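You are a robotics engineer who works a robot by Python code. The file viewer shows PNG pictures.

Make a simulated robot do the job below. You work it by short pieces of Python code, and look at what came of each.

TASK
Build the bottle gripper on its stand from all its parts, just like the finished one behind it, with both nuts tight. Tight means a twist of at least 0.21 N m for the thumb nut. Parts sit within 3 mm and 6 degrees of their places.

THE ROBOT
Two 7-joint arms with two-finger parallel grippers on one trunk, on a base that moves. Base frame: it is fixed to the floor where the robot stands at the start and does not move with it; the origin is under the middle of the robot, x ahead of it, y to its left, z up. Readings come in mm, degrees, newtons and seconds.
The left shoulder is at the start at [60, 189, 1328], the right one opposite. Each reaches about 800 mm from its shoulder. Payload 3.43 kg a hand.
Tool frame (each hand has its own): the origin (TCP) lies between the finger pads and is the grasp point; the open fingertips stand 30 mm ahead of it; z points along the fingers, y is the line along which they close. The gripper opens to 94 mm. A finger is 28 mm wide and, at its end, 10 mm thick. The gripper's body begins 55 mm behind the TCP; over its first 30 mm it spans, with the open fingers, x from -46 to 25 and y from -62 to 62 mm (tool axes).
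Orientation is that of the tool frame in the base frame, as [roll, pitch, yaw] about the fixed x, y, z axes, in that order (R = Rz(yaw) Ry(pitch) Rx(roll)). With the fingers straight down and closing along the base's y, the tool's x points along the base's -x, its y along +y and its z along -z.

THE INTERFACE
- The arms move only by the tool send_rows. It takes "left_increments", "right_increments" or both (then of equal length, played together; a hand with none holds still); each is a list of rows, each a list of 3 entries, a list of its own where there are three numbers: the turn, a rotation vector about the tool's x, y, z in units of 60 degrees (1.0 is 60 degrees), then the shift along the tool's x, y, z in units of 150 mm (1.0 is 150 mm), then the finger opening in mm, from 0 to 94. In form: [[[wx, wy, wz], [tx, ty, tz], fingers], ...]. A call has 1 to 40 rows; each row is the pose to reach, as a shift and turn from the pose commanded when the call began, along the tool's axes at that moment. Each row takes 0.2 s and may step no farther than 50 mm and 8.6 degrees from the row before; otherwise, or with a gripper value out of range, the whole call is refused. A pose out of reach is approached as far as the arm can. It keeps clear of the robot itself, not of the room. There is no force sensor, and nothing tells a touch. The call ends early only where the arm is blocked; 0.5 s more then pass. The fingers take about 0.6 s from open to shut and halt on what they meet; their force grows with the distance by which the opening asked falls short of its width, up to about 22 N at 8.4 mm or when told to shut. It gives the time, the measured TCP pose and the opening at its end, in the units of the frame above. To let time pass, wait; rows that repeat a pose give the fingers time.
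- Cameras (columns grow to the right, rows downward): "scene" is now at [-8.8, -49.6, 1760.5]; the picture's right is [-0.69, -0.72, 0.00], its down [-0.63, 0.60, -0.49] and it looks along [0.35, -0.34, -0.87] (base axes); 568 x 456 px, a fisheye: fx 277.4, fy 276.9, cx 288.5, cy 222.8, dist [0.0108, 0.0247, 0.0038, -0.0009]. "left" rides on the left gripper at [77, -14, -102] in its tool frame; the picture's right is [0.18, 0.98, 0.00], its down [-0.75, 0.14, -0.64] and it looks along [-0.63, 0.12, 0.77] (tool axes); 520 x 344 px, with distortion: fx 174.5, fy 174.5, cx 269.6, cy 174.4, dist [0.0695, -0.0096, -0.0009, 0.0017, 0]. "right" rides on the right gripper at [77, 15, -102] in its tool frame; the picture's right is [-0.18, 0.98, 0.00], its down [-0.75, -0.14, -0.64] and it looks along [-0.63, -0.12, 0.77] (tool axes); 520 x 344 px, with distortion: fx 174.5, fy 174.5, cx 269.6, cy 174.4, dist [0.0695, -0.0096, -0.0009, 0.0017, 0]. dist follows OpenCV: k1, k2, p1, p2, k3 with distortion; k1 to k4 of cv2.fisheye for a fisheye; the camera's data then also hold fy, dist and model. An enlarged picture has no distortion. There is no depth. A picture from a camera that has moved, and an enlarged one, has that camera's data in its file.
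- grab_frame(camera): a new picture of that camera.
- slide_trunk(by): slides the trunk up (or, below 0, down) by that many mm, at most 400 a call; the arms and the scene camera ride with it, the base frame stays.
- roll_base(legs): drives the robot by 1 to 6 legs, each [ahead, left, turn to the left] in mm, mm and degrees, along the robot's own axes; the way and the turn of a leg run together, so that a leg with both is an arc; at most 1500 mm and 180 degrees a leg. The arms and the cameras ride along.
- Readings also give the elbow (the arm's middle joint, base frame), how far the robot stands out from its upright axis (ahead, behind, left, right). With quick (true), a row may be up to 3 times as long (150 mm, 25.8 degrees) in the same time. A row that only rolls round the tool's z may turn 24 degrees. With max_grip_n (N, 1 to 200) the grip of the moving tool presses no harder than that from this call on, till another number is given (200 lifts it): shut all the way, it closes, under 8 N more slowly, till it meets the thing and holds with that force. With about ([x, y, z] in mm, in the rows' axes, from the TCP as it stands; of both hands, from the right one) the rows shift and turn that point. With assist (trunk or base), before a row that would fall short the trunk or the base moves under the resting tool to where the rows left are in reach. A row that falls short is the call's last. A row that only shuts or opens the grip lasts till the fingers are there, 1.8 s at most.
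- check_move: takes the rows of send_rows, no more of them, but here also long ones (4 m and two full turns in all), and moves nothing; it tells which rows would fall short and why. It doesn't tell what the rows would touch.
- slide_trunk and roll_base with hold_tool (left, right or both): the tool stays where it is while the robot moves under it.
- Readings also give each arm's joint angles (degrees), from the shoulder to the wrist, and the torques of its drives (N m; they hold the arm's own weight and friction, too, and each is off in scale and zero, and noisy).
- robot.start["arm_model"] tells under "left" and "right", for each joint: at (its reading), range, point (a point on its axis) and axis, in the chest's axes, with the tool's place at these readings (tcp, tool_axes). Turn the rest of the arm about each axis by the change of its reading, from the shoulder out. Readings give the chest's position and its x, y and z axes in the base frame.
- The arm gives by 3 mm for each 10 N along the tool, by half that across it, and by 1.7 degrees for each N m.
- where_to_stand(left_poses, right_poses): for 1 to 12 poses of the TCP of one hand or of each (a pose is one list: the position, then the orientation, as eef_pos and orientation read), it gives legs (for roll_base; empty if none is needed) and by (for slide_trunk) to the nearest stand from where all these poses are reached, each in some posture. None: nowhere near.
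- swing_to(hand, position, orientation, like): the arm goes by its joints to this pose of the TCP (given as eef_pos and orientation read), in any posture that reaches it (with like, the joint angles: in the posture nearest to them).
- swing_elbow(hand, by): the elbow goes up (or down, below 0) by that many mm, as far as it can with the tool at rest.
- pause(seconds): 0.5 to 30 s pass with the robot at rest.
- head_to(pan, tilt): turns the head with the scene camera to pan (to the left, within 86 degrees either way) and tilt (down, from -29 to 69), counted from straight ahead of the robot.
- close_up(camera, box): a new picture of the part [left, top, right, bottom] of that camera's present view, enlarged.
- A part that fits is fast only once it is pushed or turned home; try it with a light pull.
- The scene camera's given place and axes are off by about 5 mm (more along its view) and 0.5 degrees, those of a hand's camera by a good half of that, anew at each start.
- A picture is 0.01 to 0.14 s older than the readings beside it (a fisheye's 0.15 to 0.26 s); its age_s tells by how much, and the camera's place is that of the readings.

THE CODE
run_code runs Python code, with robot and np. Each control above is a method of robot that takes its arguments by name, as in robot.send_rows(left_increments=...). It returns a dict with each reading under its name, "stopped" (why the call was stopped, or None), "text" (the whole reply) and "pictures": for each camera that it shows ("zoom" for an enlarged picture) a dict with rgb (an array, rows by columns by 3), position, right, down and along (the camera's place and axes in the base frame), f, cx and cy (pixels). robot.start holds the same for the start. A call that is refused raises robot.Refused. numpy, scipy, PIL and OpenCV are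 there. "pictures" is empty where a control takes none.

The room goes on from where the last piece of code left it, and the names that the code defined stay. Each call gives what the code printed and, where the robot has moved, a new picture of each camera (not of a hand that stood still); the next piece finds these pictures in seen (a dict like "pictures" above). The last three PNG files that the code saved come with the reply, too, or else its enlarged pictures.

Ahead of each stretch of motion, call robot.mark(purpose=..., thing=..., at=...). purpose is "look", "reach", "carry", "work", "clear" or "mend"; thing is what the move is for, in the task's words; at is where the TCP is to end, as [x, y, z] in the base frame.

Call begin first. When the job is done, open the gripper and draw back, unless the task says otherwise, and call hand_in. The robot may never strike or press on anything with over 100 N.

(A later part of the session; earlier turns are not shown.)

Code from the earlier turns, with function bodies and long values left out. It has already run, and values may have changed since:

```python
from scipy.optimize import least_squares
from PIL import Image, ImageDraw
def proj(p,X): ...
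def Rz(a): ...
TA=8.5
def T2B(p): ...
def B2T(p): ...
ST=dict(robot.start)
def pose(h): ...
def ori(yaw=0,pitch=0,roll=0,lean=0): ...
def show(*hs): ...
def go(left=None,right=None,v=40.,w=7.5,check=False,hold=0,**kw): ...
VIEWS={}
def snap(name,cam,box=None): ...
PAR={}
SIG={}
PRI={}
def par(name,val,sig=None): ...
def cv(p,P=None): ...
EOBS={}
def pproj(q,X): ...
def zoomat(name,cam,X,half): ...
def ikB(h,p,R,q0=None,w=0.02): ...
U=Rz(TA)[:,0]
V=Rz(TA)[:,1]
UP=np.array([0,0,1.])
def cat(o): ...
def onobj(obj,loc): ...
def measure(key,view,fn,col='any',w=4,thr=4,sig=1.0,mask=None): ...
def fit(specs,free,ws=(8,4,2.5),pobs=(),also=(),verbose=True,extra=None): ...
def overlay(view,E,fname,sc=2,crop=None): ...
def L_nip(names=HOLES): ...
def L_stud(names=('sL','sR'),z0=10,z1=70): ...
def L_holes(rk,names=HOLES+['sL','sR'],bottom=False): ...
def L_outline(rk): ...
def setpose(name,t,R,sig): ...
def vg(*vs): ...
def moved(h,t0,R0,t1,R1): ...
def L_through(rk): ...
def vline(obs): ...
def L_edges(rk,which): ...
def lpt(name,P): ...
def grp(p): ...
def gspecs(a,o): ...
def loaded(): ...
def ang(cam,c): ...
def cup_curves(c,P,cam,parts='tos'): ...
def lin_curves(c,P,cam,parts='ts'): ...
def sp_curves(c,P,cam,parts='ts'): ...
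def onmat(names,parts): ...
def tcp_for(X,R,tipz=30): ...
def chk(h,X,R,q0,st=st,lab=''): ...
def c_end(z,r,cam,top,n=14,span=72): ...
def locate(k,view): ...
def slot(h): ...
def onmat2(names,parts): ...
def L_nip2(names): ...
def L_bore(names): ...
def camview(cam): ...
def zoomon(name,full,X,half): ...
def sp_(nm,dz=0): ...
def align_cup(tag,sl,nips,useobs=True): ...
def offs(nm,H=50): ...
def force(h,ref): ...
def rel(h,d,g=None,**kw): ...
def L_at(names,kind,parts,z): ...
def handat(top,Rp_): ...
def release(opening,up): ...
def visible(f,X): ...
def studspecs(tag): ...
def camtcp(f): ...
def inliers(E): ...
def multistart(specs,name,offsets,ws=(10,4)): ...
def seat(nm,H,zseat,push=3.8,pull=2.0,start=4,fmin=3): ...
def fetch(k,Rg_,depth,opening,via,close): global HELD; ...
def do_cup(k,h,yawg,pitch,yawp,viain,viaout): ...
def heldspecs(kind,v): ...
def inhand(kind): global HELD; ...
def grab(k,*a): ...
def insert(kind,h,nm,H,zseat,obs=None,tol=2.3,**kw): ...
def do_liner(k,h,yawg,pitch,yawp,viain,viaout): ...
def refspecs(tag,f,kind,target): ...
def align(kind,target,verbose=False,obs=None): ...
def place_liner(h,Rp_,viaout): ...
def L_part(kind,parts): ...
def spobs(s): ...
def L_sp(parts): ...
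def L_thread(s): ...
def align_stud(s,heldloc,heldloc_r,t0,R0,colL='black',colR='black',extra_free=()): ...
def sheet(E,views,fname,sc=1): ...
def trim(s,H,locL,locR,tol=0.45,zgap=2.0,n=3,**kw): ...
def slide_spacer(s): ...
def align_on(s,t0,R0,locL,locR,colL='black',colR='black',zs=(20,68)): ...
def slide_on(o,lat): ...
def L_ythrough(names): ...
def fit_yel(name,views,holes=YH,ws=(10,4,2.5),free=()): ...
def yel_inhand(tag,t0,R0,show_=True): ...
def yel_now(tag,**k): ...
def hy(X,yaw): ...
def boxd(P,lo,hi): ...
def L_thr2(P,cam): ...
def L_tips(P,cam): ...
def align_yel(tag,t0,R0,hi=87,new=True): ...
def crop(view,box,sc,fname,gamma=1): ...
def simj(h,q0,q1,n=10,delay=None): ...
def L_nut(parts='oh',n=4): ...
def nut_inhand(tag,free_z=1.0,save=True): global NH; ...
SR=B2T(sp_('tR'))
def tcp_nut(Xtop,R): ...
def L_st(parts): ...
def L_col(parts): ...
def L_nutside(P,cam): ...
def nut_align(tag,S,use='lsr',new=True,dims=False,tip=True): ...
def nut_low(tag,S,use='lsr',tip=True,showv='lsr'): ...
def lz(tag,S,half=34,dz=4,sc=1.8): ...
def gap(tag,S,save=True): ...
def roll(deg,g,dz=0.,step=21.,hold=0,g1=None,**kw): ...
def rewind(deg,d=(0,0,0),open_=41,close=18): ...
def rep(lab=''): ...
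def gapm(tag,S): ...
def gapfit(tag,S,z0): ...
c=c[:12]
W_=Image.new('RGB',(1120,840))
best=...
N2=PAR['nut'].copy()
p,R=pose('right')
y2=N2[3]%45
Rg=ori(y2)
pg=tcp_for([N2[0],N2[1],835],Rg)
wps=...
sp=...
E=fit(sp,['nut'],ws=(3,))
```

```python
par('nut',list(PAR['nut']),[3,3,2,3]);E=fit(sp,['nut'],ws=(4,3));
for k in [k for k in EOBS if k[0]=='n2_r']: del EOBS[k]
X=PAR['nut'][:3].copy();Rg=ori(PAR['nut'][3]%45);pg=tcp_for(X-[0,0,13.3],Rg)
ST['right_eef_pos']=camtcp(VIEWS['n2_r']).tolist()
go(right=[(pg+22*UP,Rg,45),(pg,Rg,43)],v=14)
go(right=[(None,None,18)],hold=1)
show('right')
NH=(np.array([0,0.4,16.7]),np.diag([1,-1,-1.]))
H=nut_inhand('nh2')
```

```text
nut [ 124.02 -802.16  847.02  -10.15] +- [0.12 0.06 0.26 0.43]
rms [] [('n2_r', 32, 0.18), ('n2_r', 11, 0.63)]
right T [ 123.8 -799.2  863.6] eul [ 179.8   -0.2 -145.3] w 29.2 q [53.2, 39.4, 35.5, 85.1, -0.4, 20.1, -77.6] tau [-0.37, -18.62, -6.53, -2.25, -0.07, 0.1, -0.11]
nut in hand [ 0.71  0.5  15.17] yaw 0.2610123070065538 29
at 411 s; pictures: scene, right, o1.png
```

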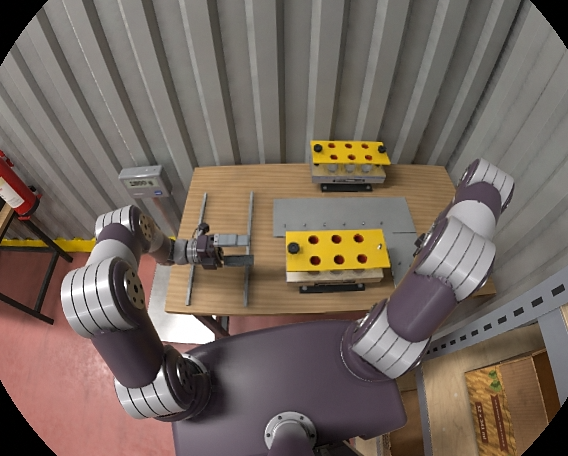

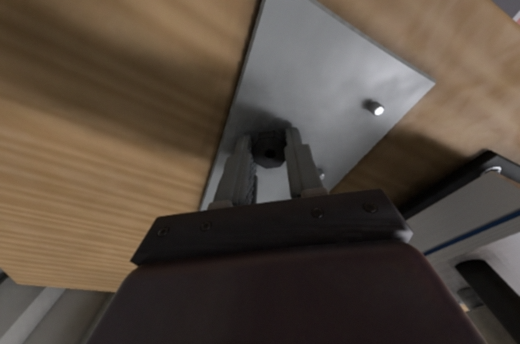

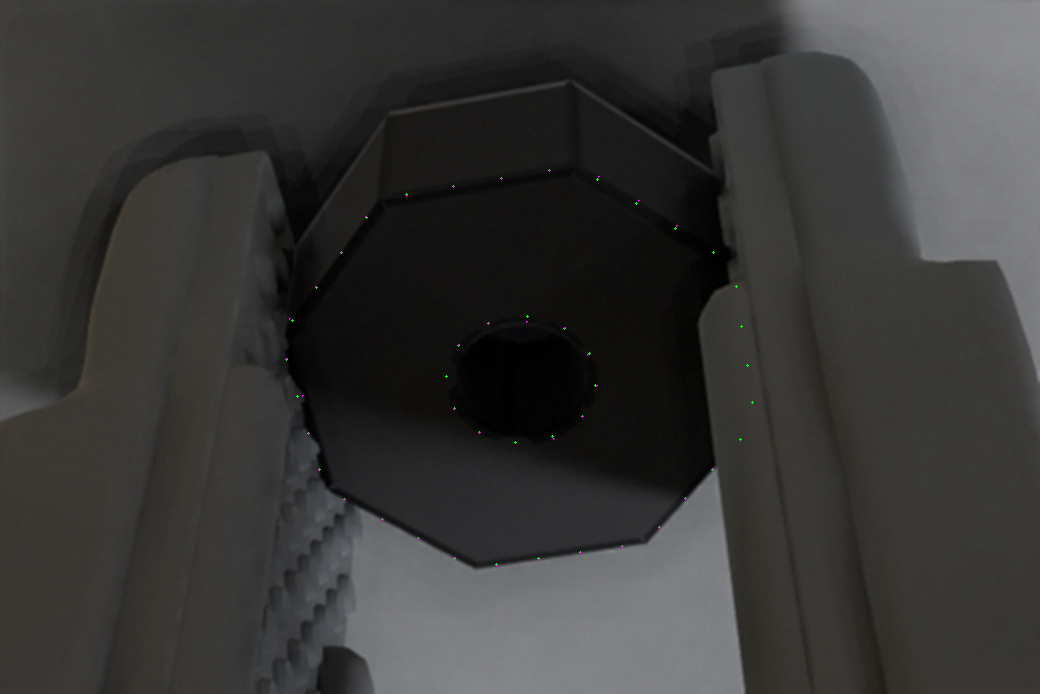

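```python
NH=(np.array([0.1,0.45,16.0]),H[1])
p,R=pose('right');ST['right_eef_pos']=((p+camtcp(VIEWS['nh2']))/2).tolist();p,R=pose('right')
Rh=ori(141);ph=tcp_nut(SR+[0,0,21+25],Rh)
wps=[(p+25*UP,R,None),(T2B([124,-785,975]),ori(68),None),(T2B([124,-745,1030]),ori(90),None),(T2B([124.5,-690,1047]),ori(114),None),(ph,Rh,None)]
go(right=wps,v=34,w=8,check=True)
robot.mark(purpose='carry',thing='thumb nut',at=(ph-36*UP).round(1).tolist())
r=go(right=wps,v=34,w=8,hold=1);show('right');print(ST["right joints allow a turn about the tool's z of"])
zoomat('k1_l','left',SR+[0,0,16],28);zoomat('k1_s','scene',SR+[0,0,15],40)
f=camview('right');zoomon('k1_r',f,T2B(SR+[0,0,30]),50)
for i,k in enumerate(['k1_l','k1_s','k1_r']):
    im=Image.fromarray(VIEWS[k]['rgb']);im=im.resize((int(im.width*1.8),int(im.height*1.8)),Image.LANCZOS);im.save(f'p{i}.png');print(VIEWS[k]['age_s'])
```

```text
16 every row is in reach
right T [ 123.7 -626.6 1044.6] eul [-179.8    0.1  -39. ] w 29.2 q [28.4, 1.1, 31.3, 113.7, 0.3, 33.8, -159.7] tau [0.08, -10.37, -5.97, -3.35, 0.04, 0.06, -0.14]
[330.0, -10.0]
0.024
0.247
0.036
at 414 s; pictures: scene, right, p0.png, p1.png, p2.png
```

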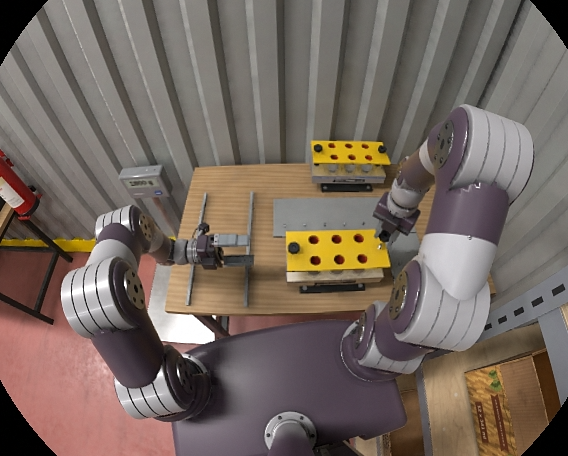

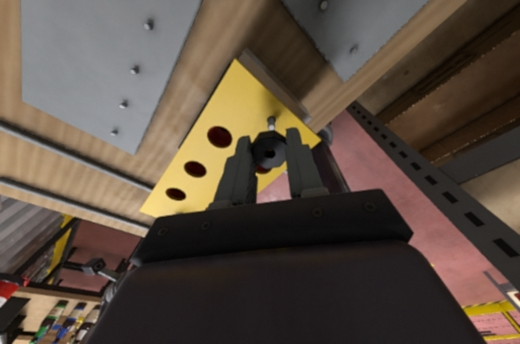

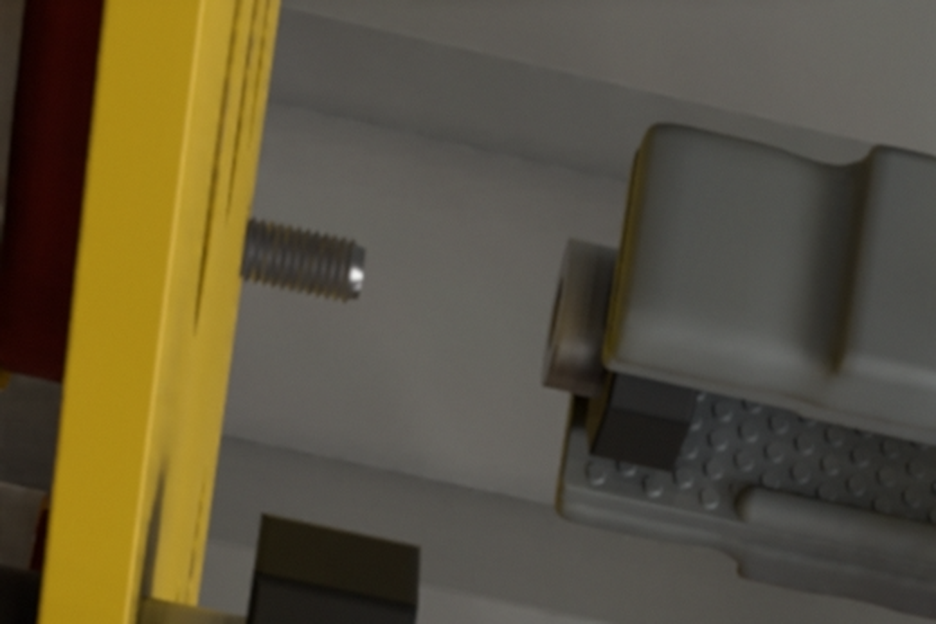

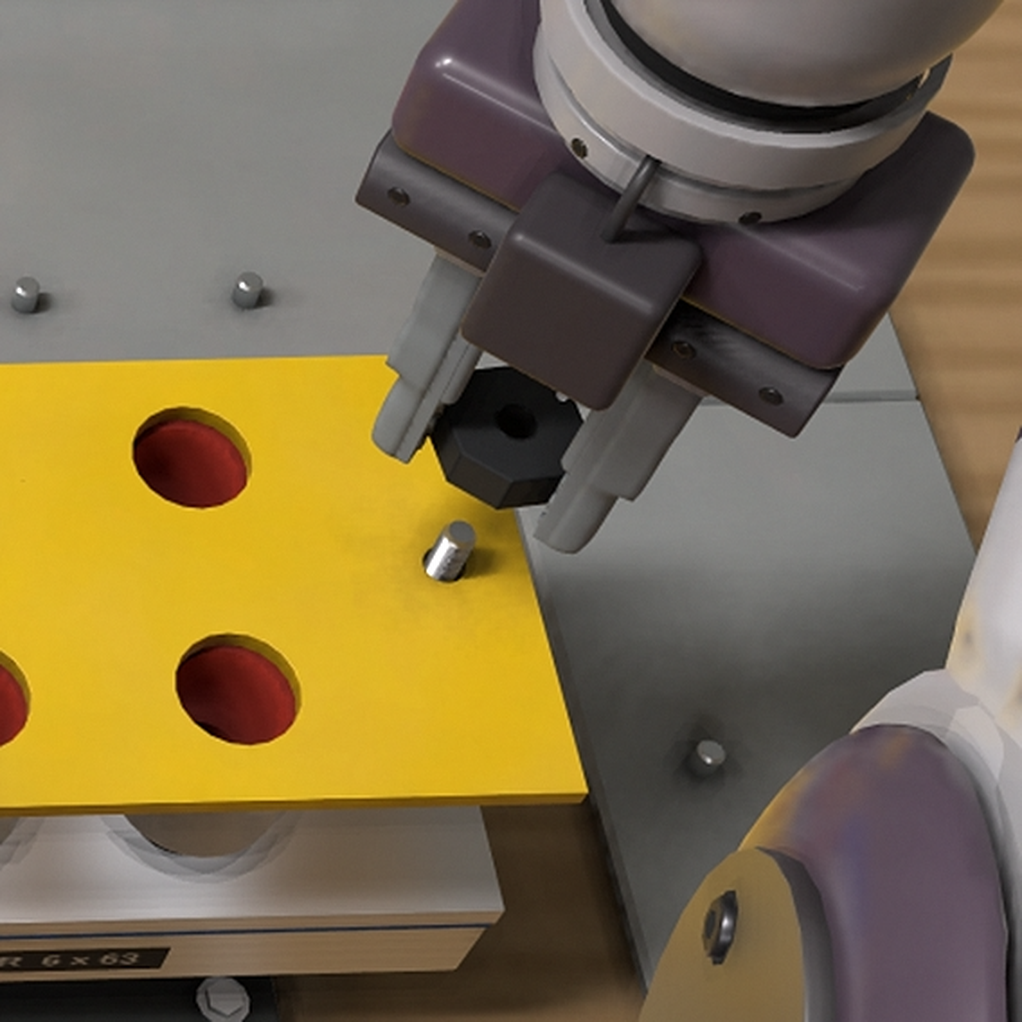

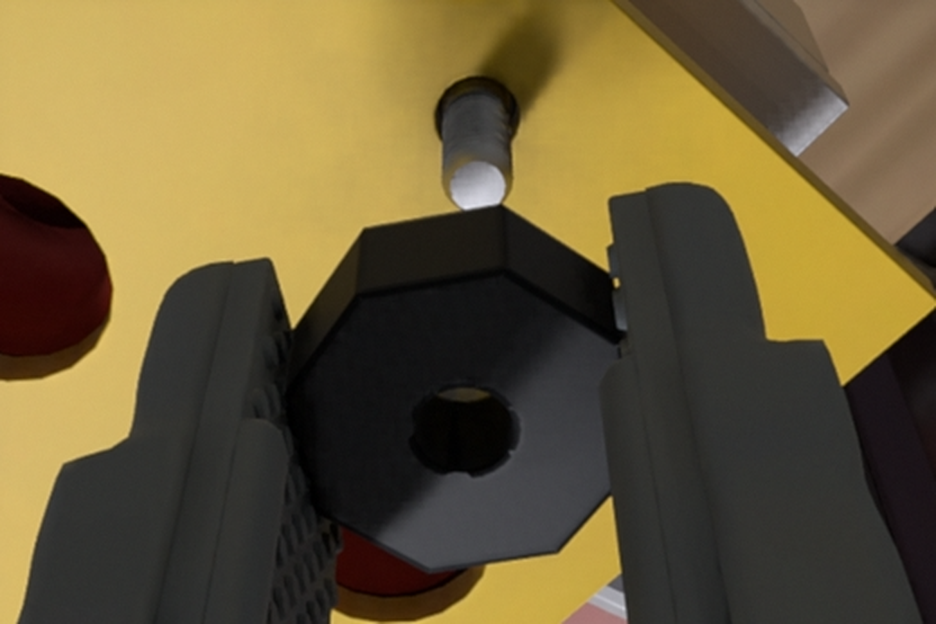

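```python
def preset(v,X,uv):
    "shift the view's camera so that X falls on pixel uv"
    g=vg(v)[0];SIG[g][:3]=2.5
    def res(x):
        PAR[g][:2]=x;return pproj(cv(v),T2B(X)[None])[0]-uv
    s=least_squares(res,[0,0]);res(s.x);PRI[g]=PAR[g].copy();print(v,PAR[g][:2])
for v,uv in(('k1_l',(364,273)),('k1_s',(461,534)),('k1_r',(478,186))): preset(v,SR,(np.array(uv)+.5)/1.8-.5)
o=nut_align('k1',SR,new=False)
```

```text
k1_l [-1.34  1.39]
k1_s [-0.64 -1.03]
k1_r [-1.11 -1.47]
nut [ 125.17 -626.66 1029.45  -39.06    0.21    0.1 ] n 51 collar-tip [ 0.4   1.89 27.32] [array([-1.1,  2.4, -1.4]), array([-1.5, -0.7, -0.4]), array([-0.9, -0.4, -0.9])]
at 414 s; pictures: o0.png, o1.png, o2.png
```

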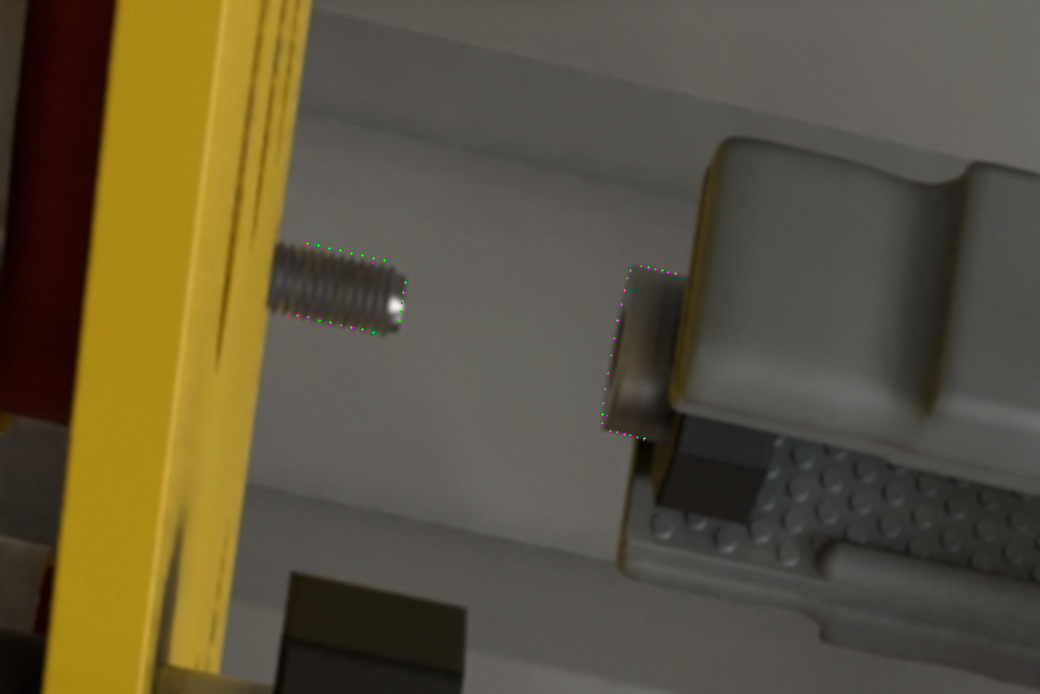

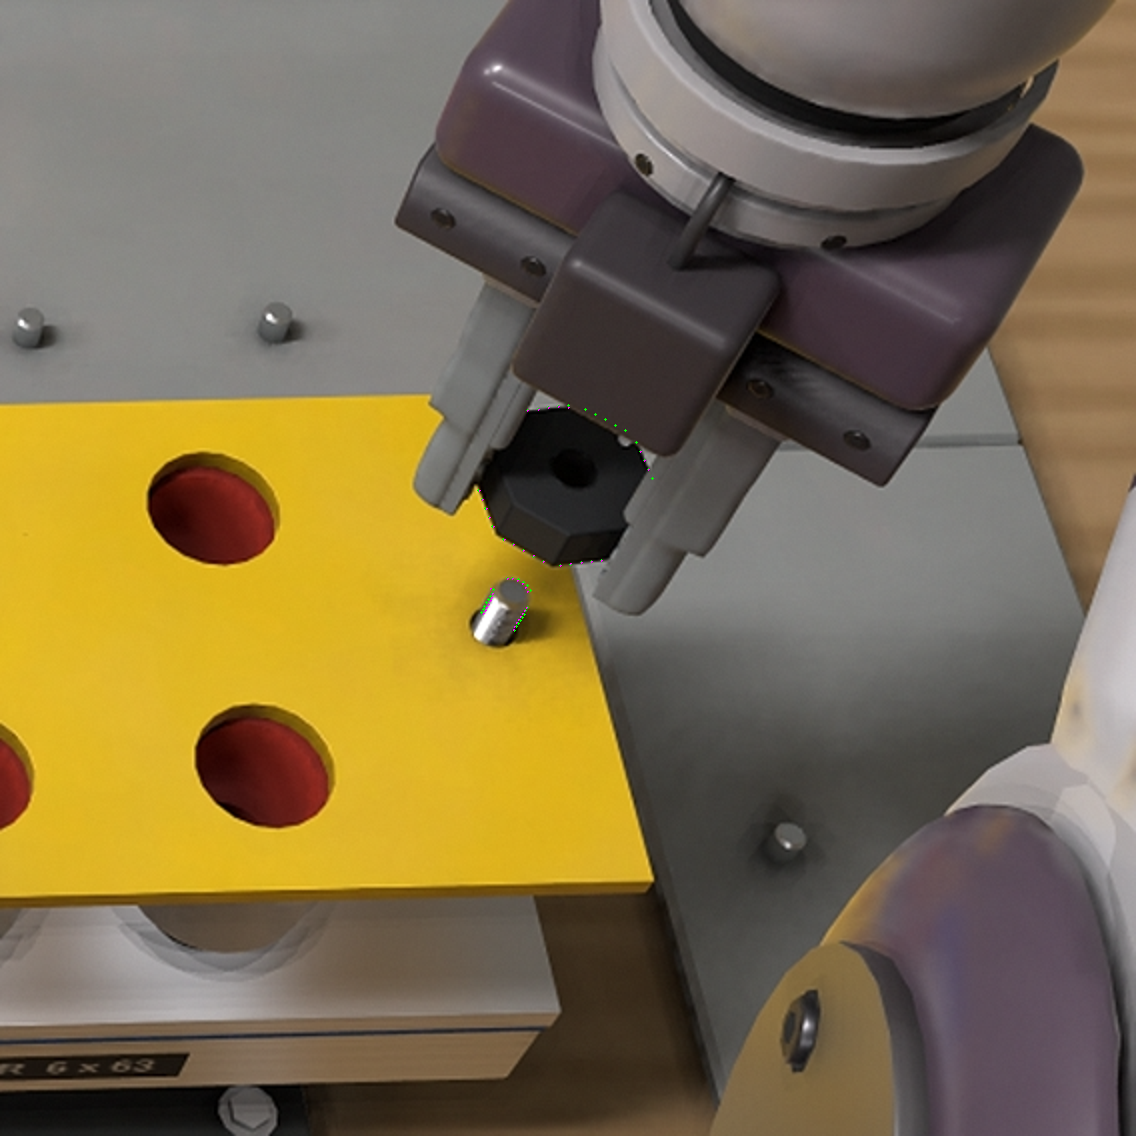

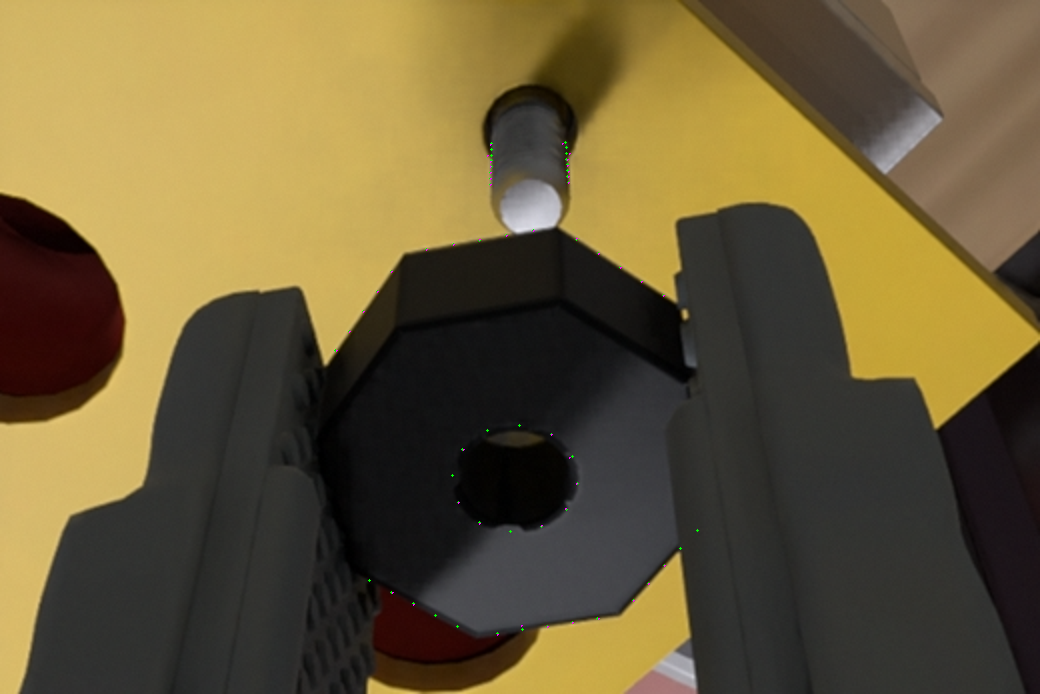

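```python
p,R=pose('right')
go(right=[(p+Rz(TA)@np.array([-0.9,-1.6,-24.5]),ori(141),None)],v=8,hold=1);show('right')
o=nut_low('k2',SR)
```

```text
right T [ 123.7 -630.4 1021. ] eul [-179.8    0.2  -39.1] w 29.2 q [29.0, 3.7, 33.7, 113.2, 0.4, 29.3, -160.3] tau [-0.42, -11.08, -6.0, -3.06, -0.15, 0.0, -0.02]
nuth [ 123.91 -629.13 1004.73  -38.99    0.1     0.18] +- [0.13 0.18 0.16 0.84 0.28 0.29]
rms [] [('k2_l', 17, 0.18), ('k2_s', 41, 0.75), ('k2_s', 66, 0.2), ('k2_r', 28, 1.44), ('k2_r', 42, 0.31), ('k2_l', 24, 0.21), ('k2_s', 12, 0.84), ('k2_r', 25, 0.28), ('k2_r', 10, 0.55)]
n 38 collar-tip [-0.8  -0.58  2.6 ] [array([-0.5,  0.8,  0.3]), array([ 0.1, -0.5,  1.4]), array([-0.7,  0.6,  1.2])] camtcp [ 123.53 -629.58 1020.32]
at 416 s; pictures: scene, right, o0.png, o1.png, o2.png
```

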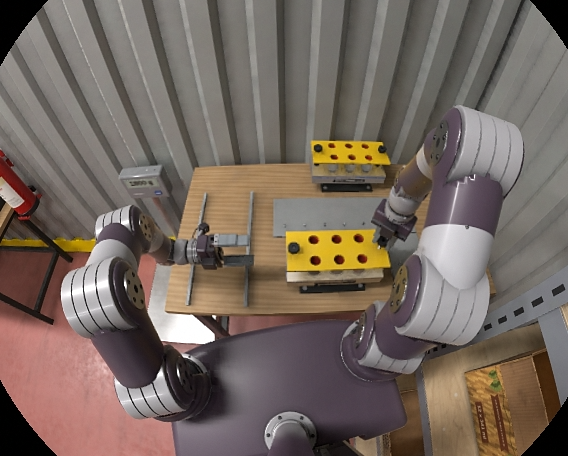

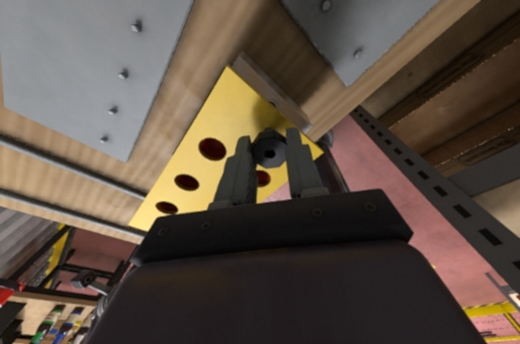

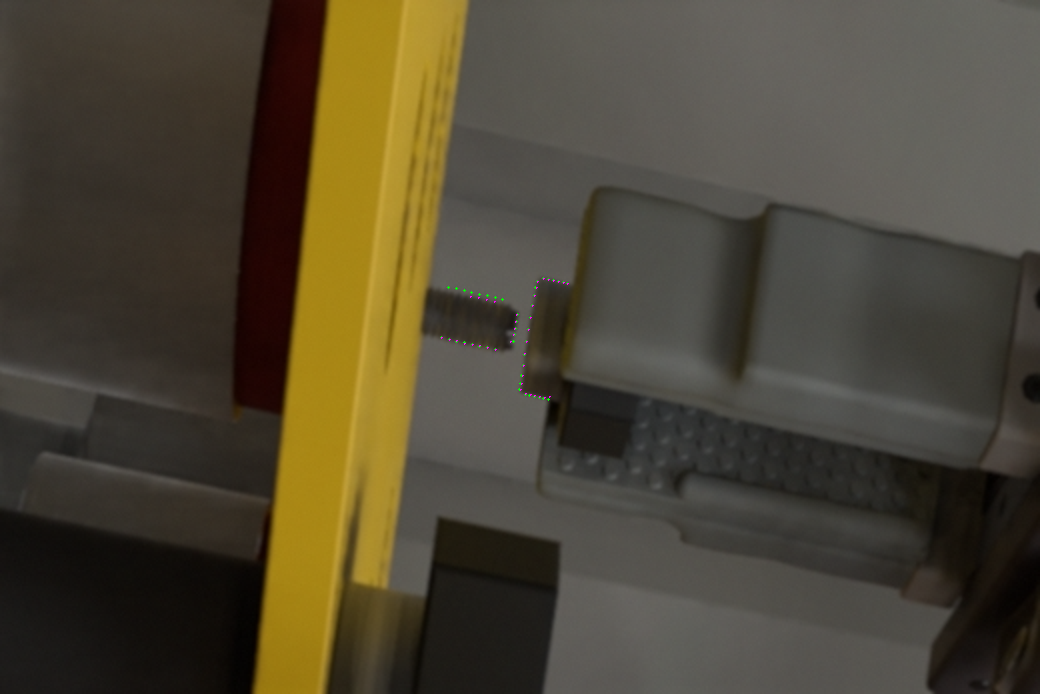

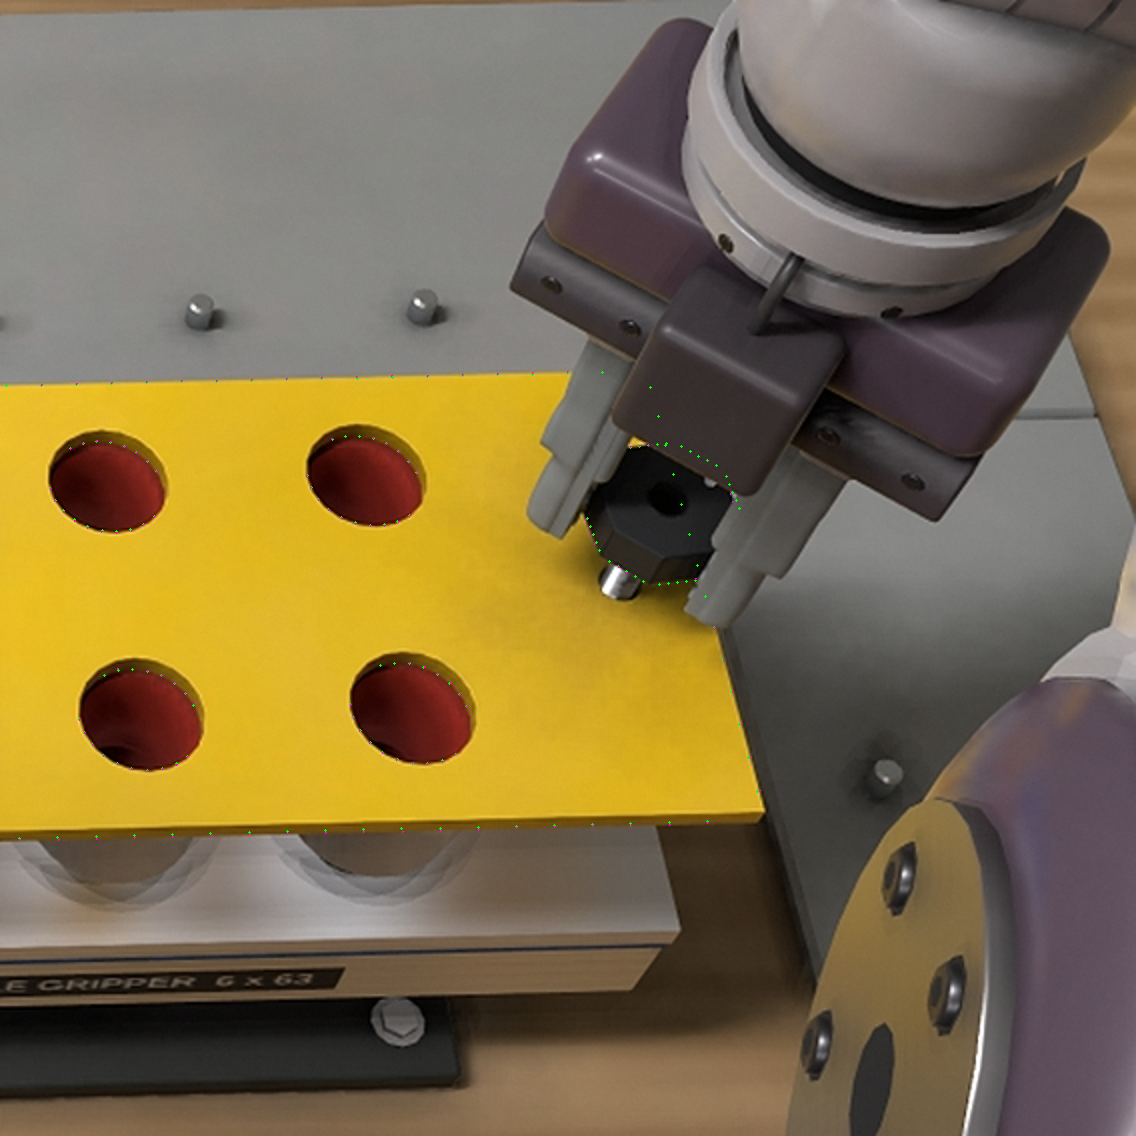

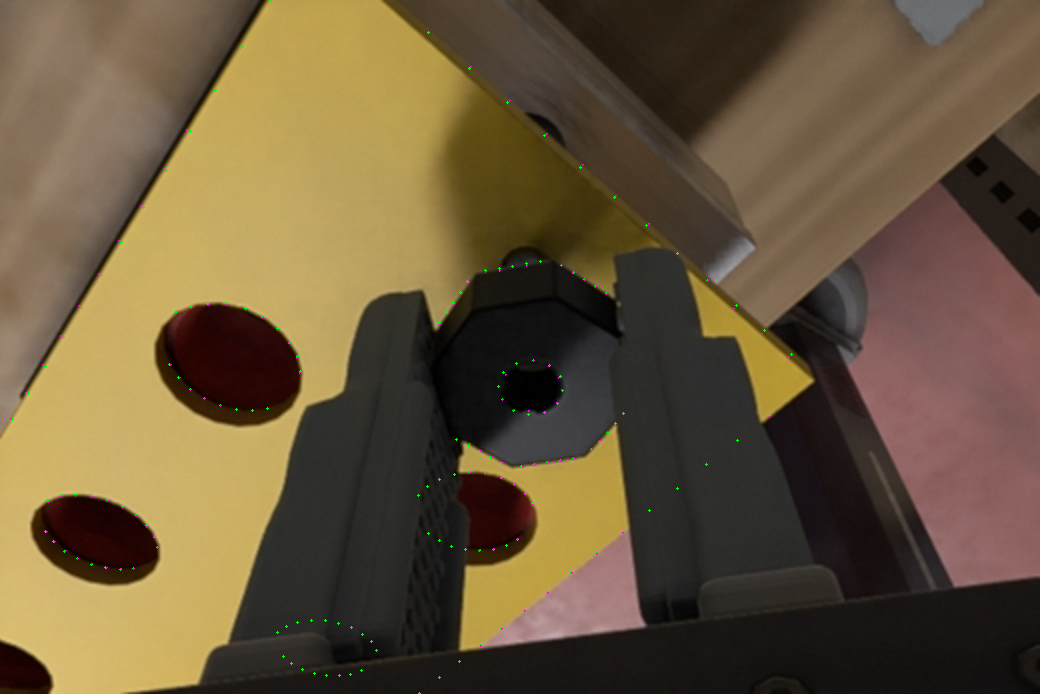

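```python
ref0=dict(ST)
rel('right',[[0.6,0.45,-1.2],[0.6,0.45,-6.]],v=2,hold=0);F=force('right',ref0);rep('in')
if F[2]<5:
    rel('right',[0,0,-9.5],v=2.5,hold=1);rep('down')
zs,pr=gap('f1',SR)
```

```text
in t 417.0 T [ 124.2 -628.4 1014.2] w 29.2 q7 -160.1 tau7 -0.17 F [-0.7 -0.2  1.3]
down t 418.5 T [ 122.7 -628.1 1006.2] w 29.2 q7 -159.9 tau7 -0.11 F [-0.7 -1.1  4.1]
at 419 s; pictures: scene, right, p0.png
```

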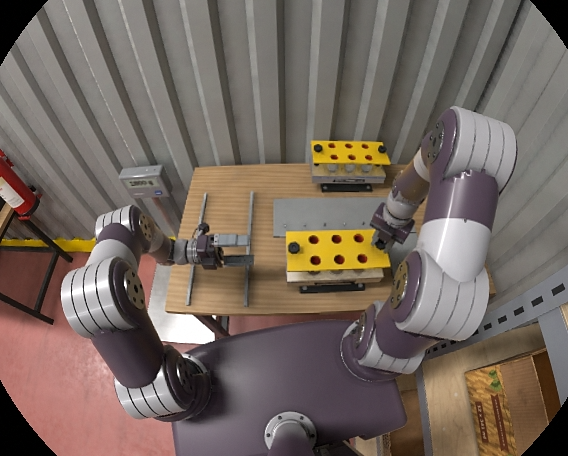

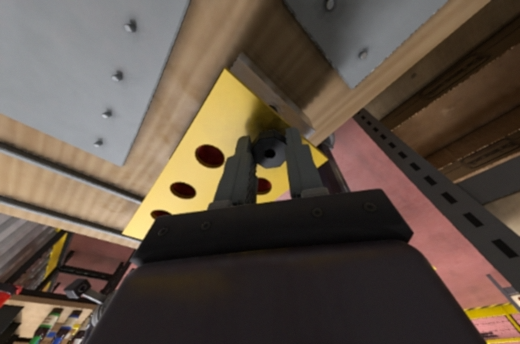

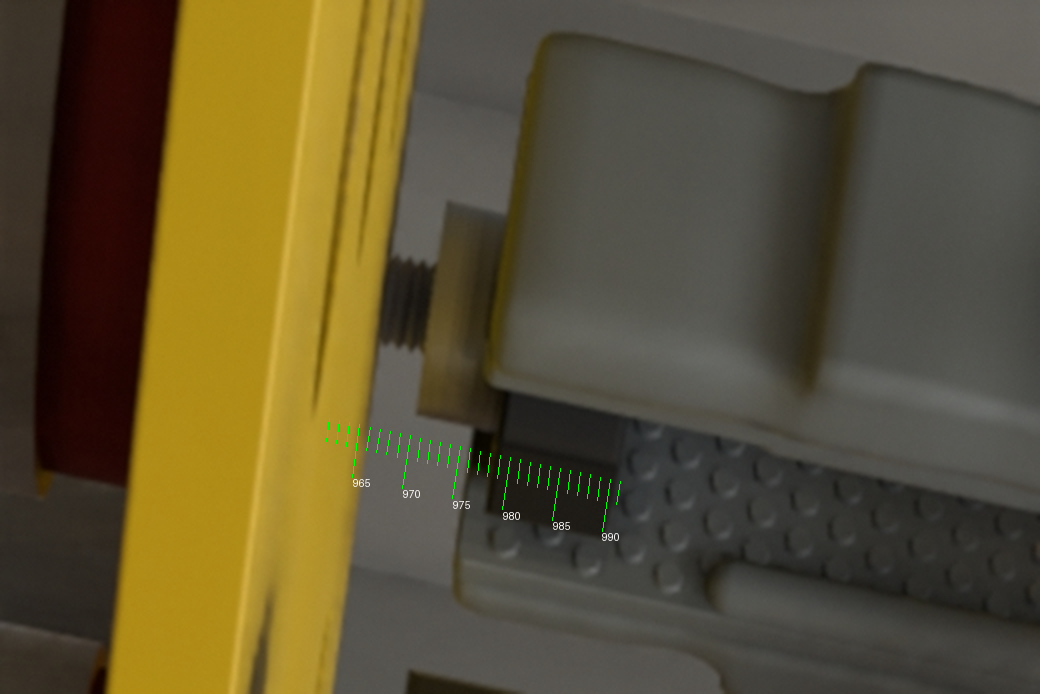

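```python
p,R=pose('right')
robot.mark(purpose='work',thing='thumb nut',at=(p-5*UP).round(1).tolist())
r=roll(315,18,dz=1.3);rep('end1')
zs,pr=gap('f2',SR)
```

```text
end1 t 422.1 T [ 123.7 -629.9 1004.1] w 29.2 q7 155.5 tau7 -0.02 F [-2.2 -4.6  5.1]
at 422 s; pictures: scene, right, p0.png
```

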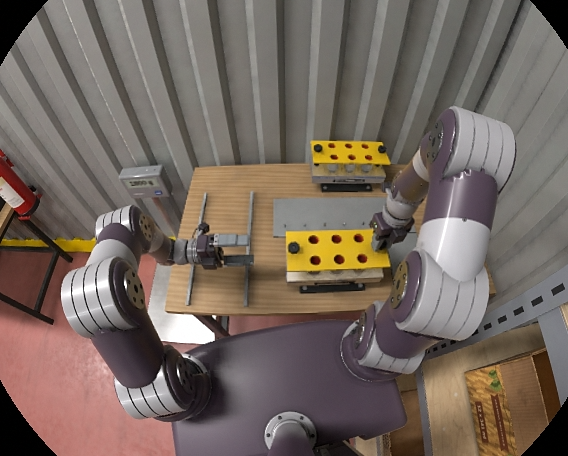

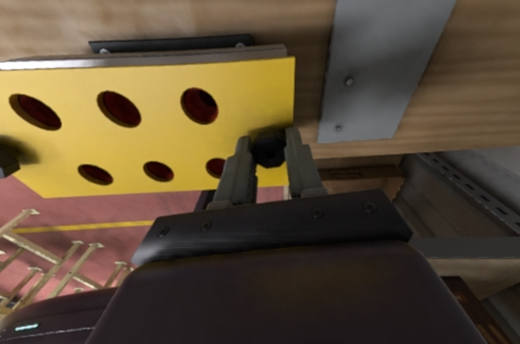

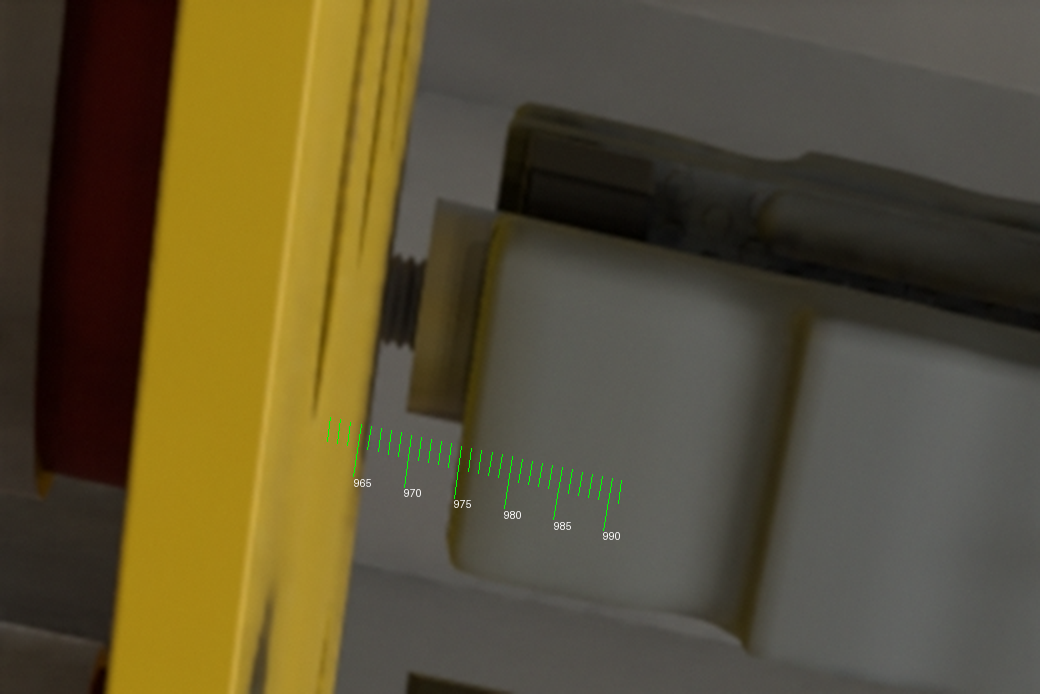

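```python
for i in range(3):
    r=rewind(315,(-0.2,-0.5,1.2) if i==0 else (0,0,0));rep('regrip')
    if r['stopped'] or ST['right_gripper_width']>29.8: break
    r=roll(315,18,dz=1.1);rep('end%d'%(i+2))
    if r['stopped'] or ST['right_joint torques'][6]>0.12: break
zs,pr=gap('f3',SR)
```

```text
regrip t 427.2 T [ 124.1 -628.9 1005.5] w 29.2 q7 -159.1 tau7 -0.08 F [2.2 1.8 1.2]
end2 t 430.8 T [ 124.3 -629.5 1003.4] w 29.2 q7 154.6 tau7 -0.02 F [ 3.7  2.9 -1. ]
regrip t 435.3 T [ 123.9 -629.6 1002.2] w 29.2 q7 -160.1 tau7 -0.11 F [ 1.6  1.3 -1.1]
end3 t 438.9 T [ 124.1 -629.1 1001.2] w 29.2 q7 154.7 tau7 -0.08 F [ 2.7  2.7 -1. ]
regrip t 443.5 T [ 124.3 -628.7 1001.4] w 29.2 q7 -160.2 tau7 0.03 F [ 2.6  2.7 -0.5]
end4 t 447.1 T [ 124.5 -629.5 1001.6] w 29.2 q7 154.9 tau7 -0.08 F [ 5.5  4.3 -2. ]
at 447 s; pictures: scene, right, p0.png
```

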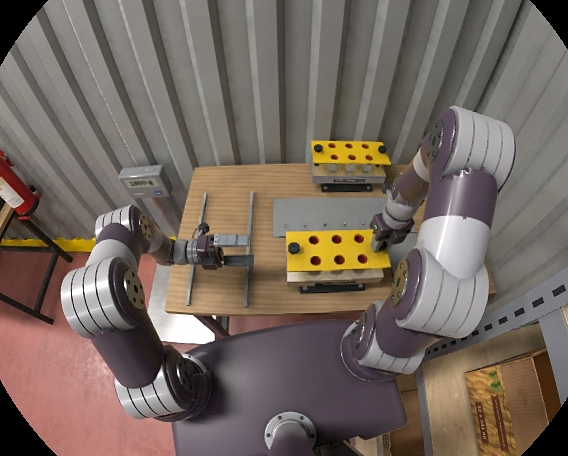

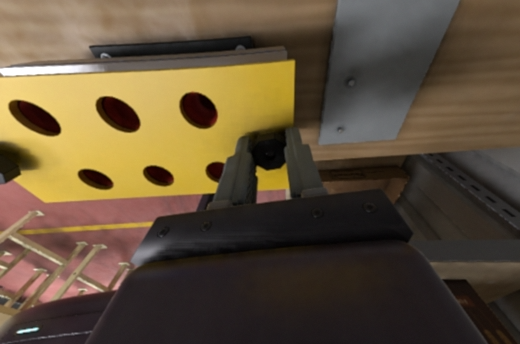

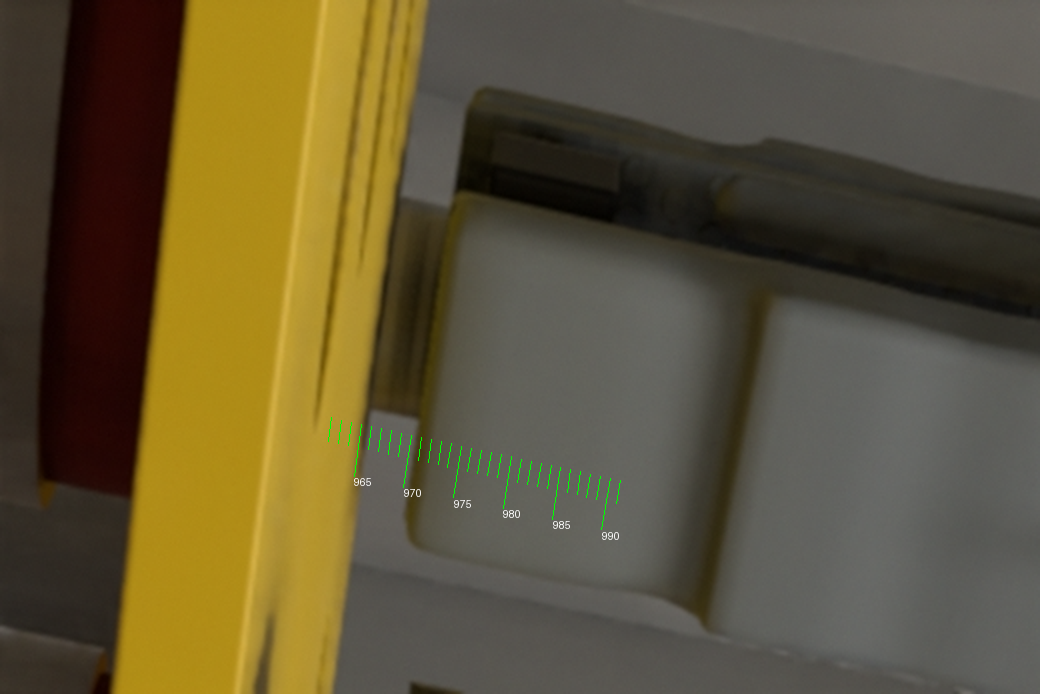

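```python
r=rewind(315,(0.5,0.4,-0.2));rep('regrip')
TL2=[];tot=0
for d in [120,45,30,25,20,20,15,15,15,15]:
    r=roll(d,18,dz=d/360*1.0);tot+=d;t7=ST['right_joint torques'][6];TL2.append((tot,ST['right_joint angles'][6],t7,ST['right_gripper_width']));print(TL2[-1],ST['t'])
    if r['stopped'] or t7>0.40 or (len(TL2)>1 and (t7+TL2[-2][2])/2>0.27) or ST['right_gripper_width']>29.8: break
rep();gap('f4',SR);snap('f4r','right',[215,110,325,183]);Image.fromarray(VIEWS['f4r']['rgb']).save('p1.png')
```

```text
regrip t 451.7 T [ 124.1 -629.5 1001.8] w 29.2 q7 -160.4 tau7 -0.09 F [ 0.9 -0.6 -1.1]
(120, -39.2, -0.02, 29.2) 453.5
(165, 5.6, 0.08, 29.2) 454.6
(195, 35.8, 0.13, 29.2) 455.6
(220, 61.1, 0.2, 29.2) 456.5
(240, 80.1, 0.18, 29.2) 457.1
(260, 99.8, 0.3, 29.2) 457.7
(275, 114.2, 0.35, 29.2) 458.4
 t 458.4 T [ 124.6 -627.5  999.4] w 29.2 q7 114.2 tau7 0.35 F [ 3.1  2.2 -1.1]
at 458 s; pictures: scene, right, p0.png, p1.png
```

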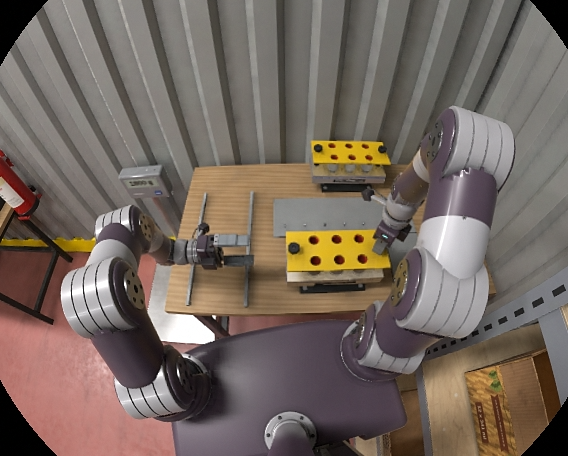

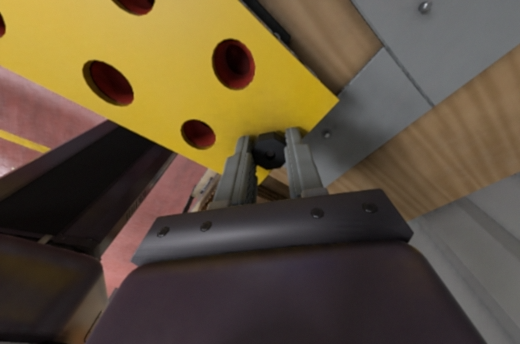

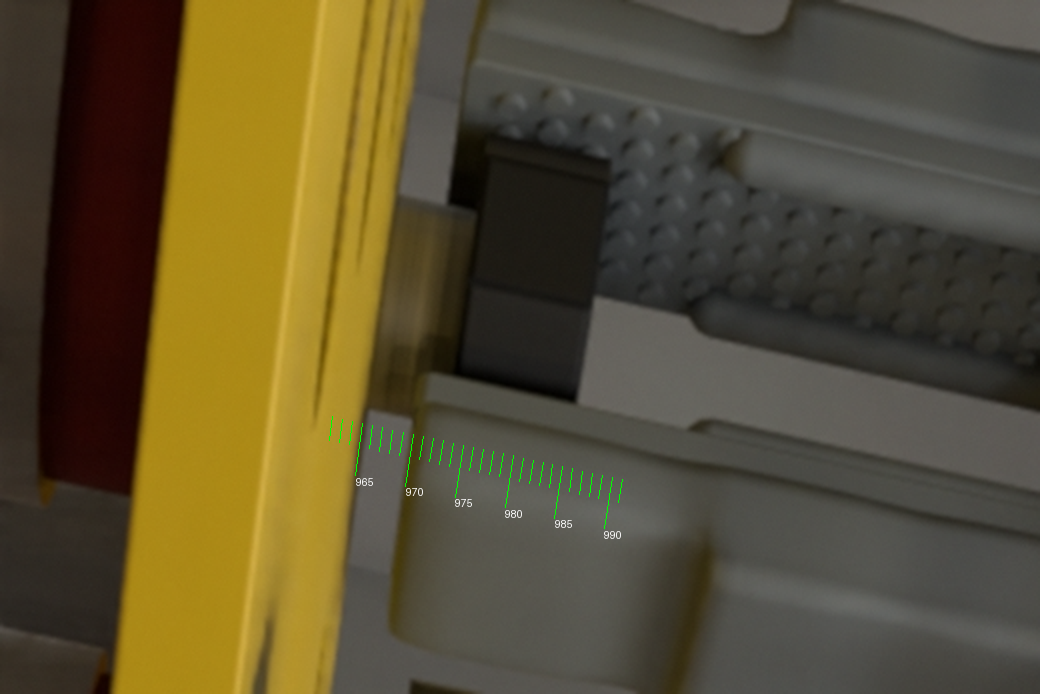

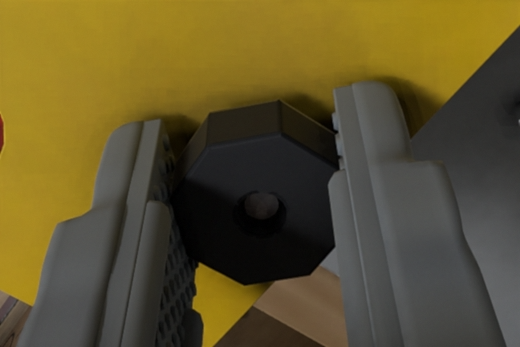

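```python
p,R=pose('right');pe=T2B([112,-735,1105])
robot.mark(purpose='clear',thing='thumb nut',at=pe.round(1).tolist())
go(right=[(None,None,46)],hold=1);rep('opened')
r=go(right=[(p+38*UP,R,56),(T2B([120,-665,1080]),R,75),(pe,R,93)],v=32,hold=1);show()
zoomat('z_s','scene',[300,-560,950],85);zoomat('z_s2','scene',[126,-510,940],62);zoomat('z_l','left',[126,-440,935],120)
for i,k in enumerate(['z_s','z_s2','z_l']):
    im=Image.fromarray(VIEWS[k]['rgb']);im=im.resize((int(im.width*1.9),int(im.height*1.9)),Image.LANCZOS);im.save(f'p{i}.png')
```

```text
opened t 459.1 T [ 123.1 -631.2 1000.2] w 45.6 q7 114.8 tau7 -0.04 F [ 0.4 -0.6 -1.1]
left T [ 115.  -254.5  988.2] eul [89.9 -0.1  0. ] w 92.9 q [8.2, 39.2, 61.8, 62.8, -107.5, -95.1, -74.9] tau [1.85, -10.77, -8.04, -3.45, 0.16, -1.38, -0.08]
right T [ 110.4 -733.8 1106.6] eul [179.5  -0.2  46.8] w 90.8 q [46.7, 3.1, 23.1, 106.0, 0.3, 47.2, 96.4] tau [-0.77, -12.24, -6.41, -3.96, -0.13, 0.02, -0.04]
at 461 s; pictures: scene, right, p0.png, p1.png, p2.png
```

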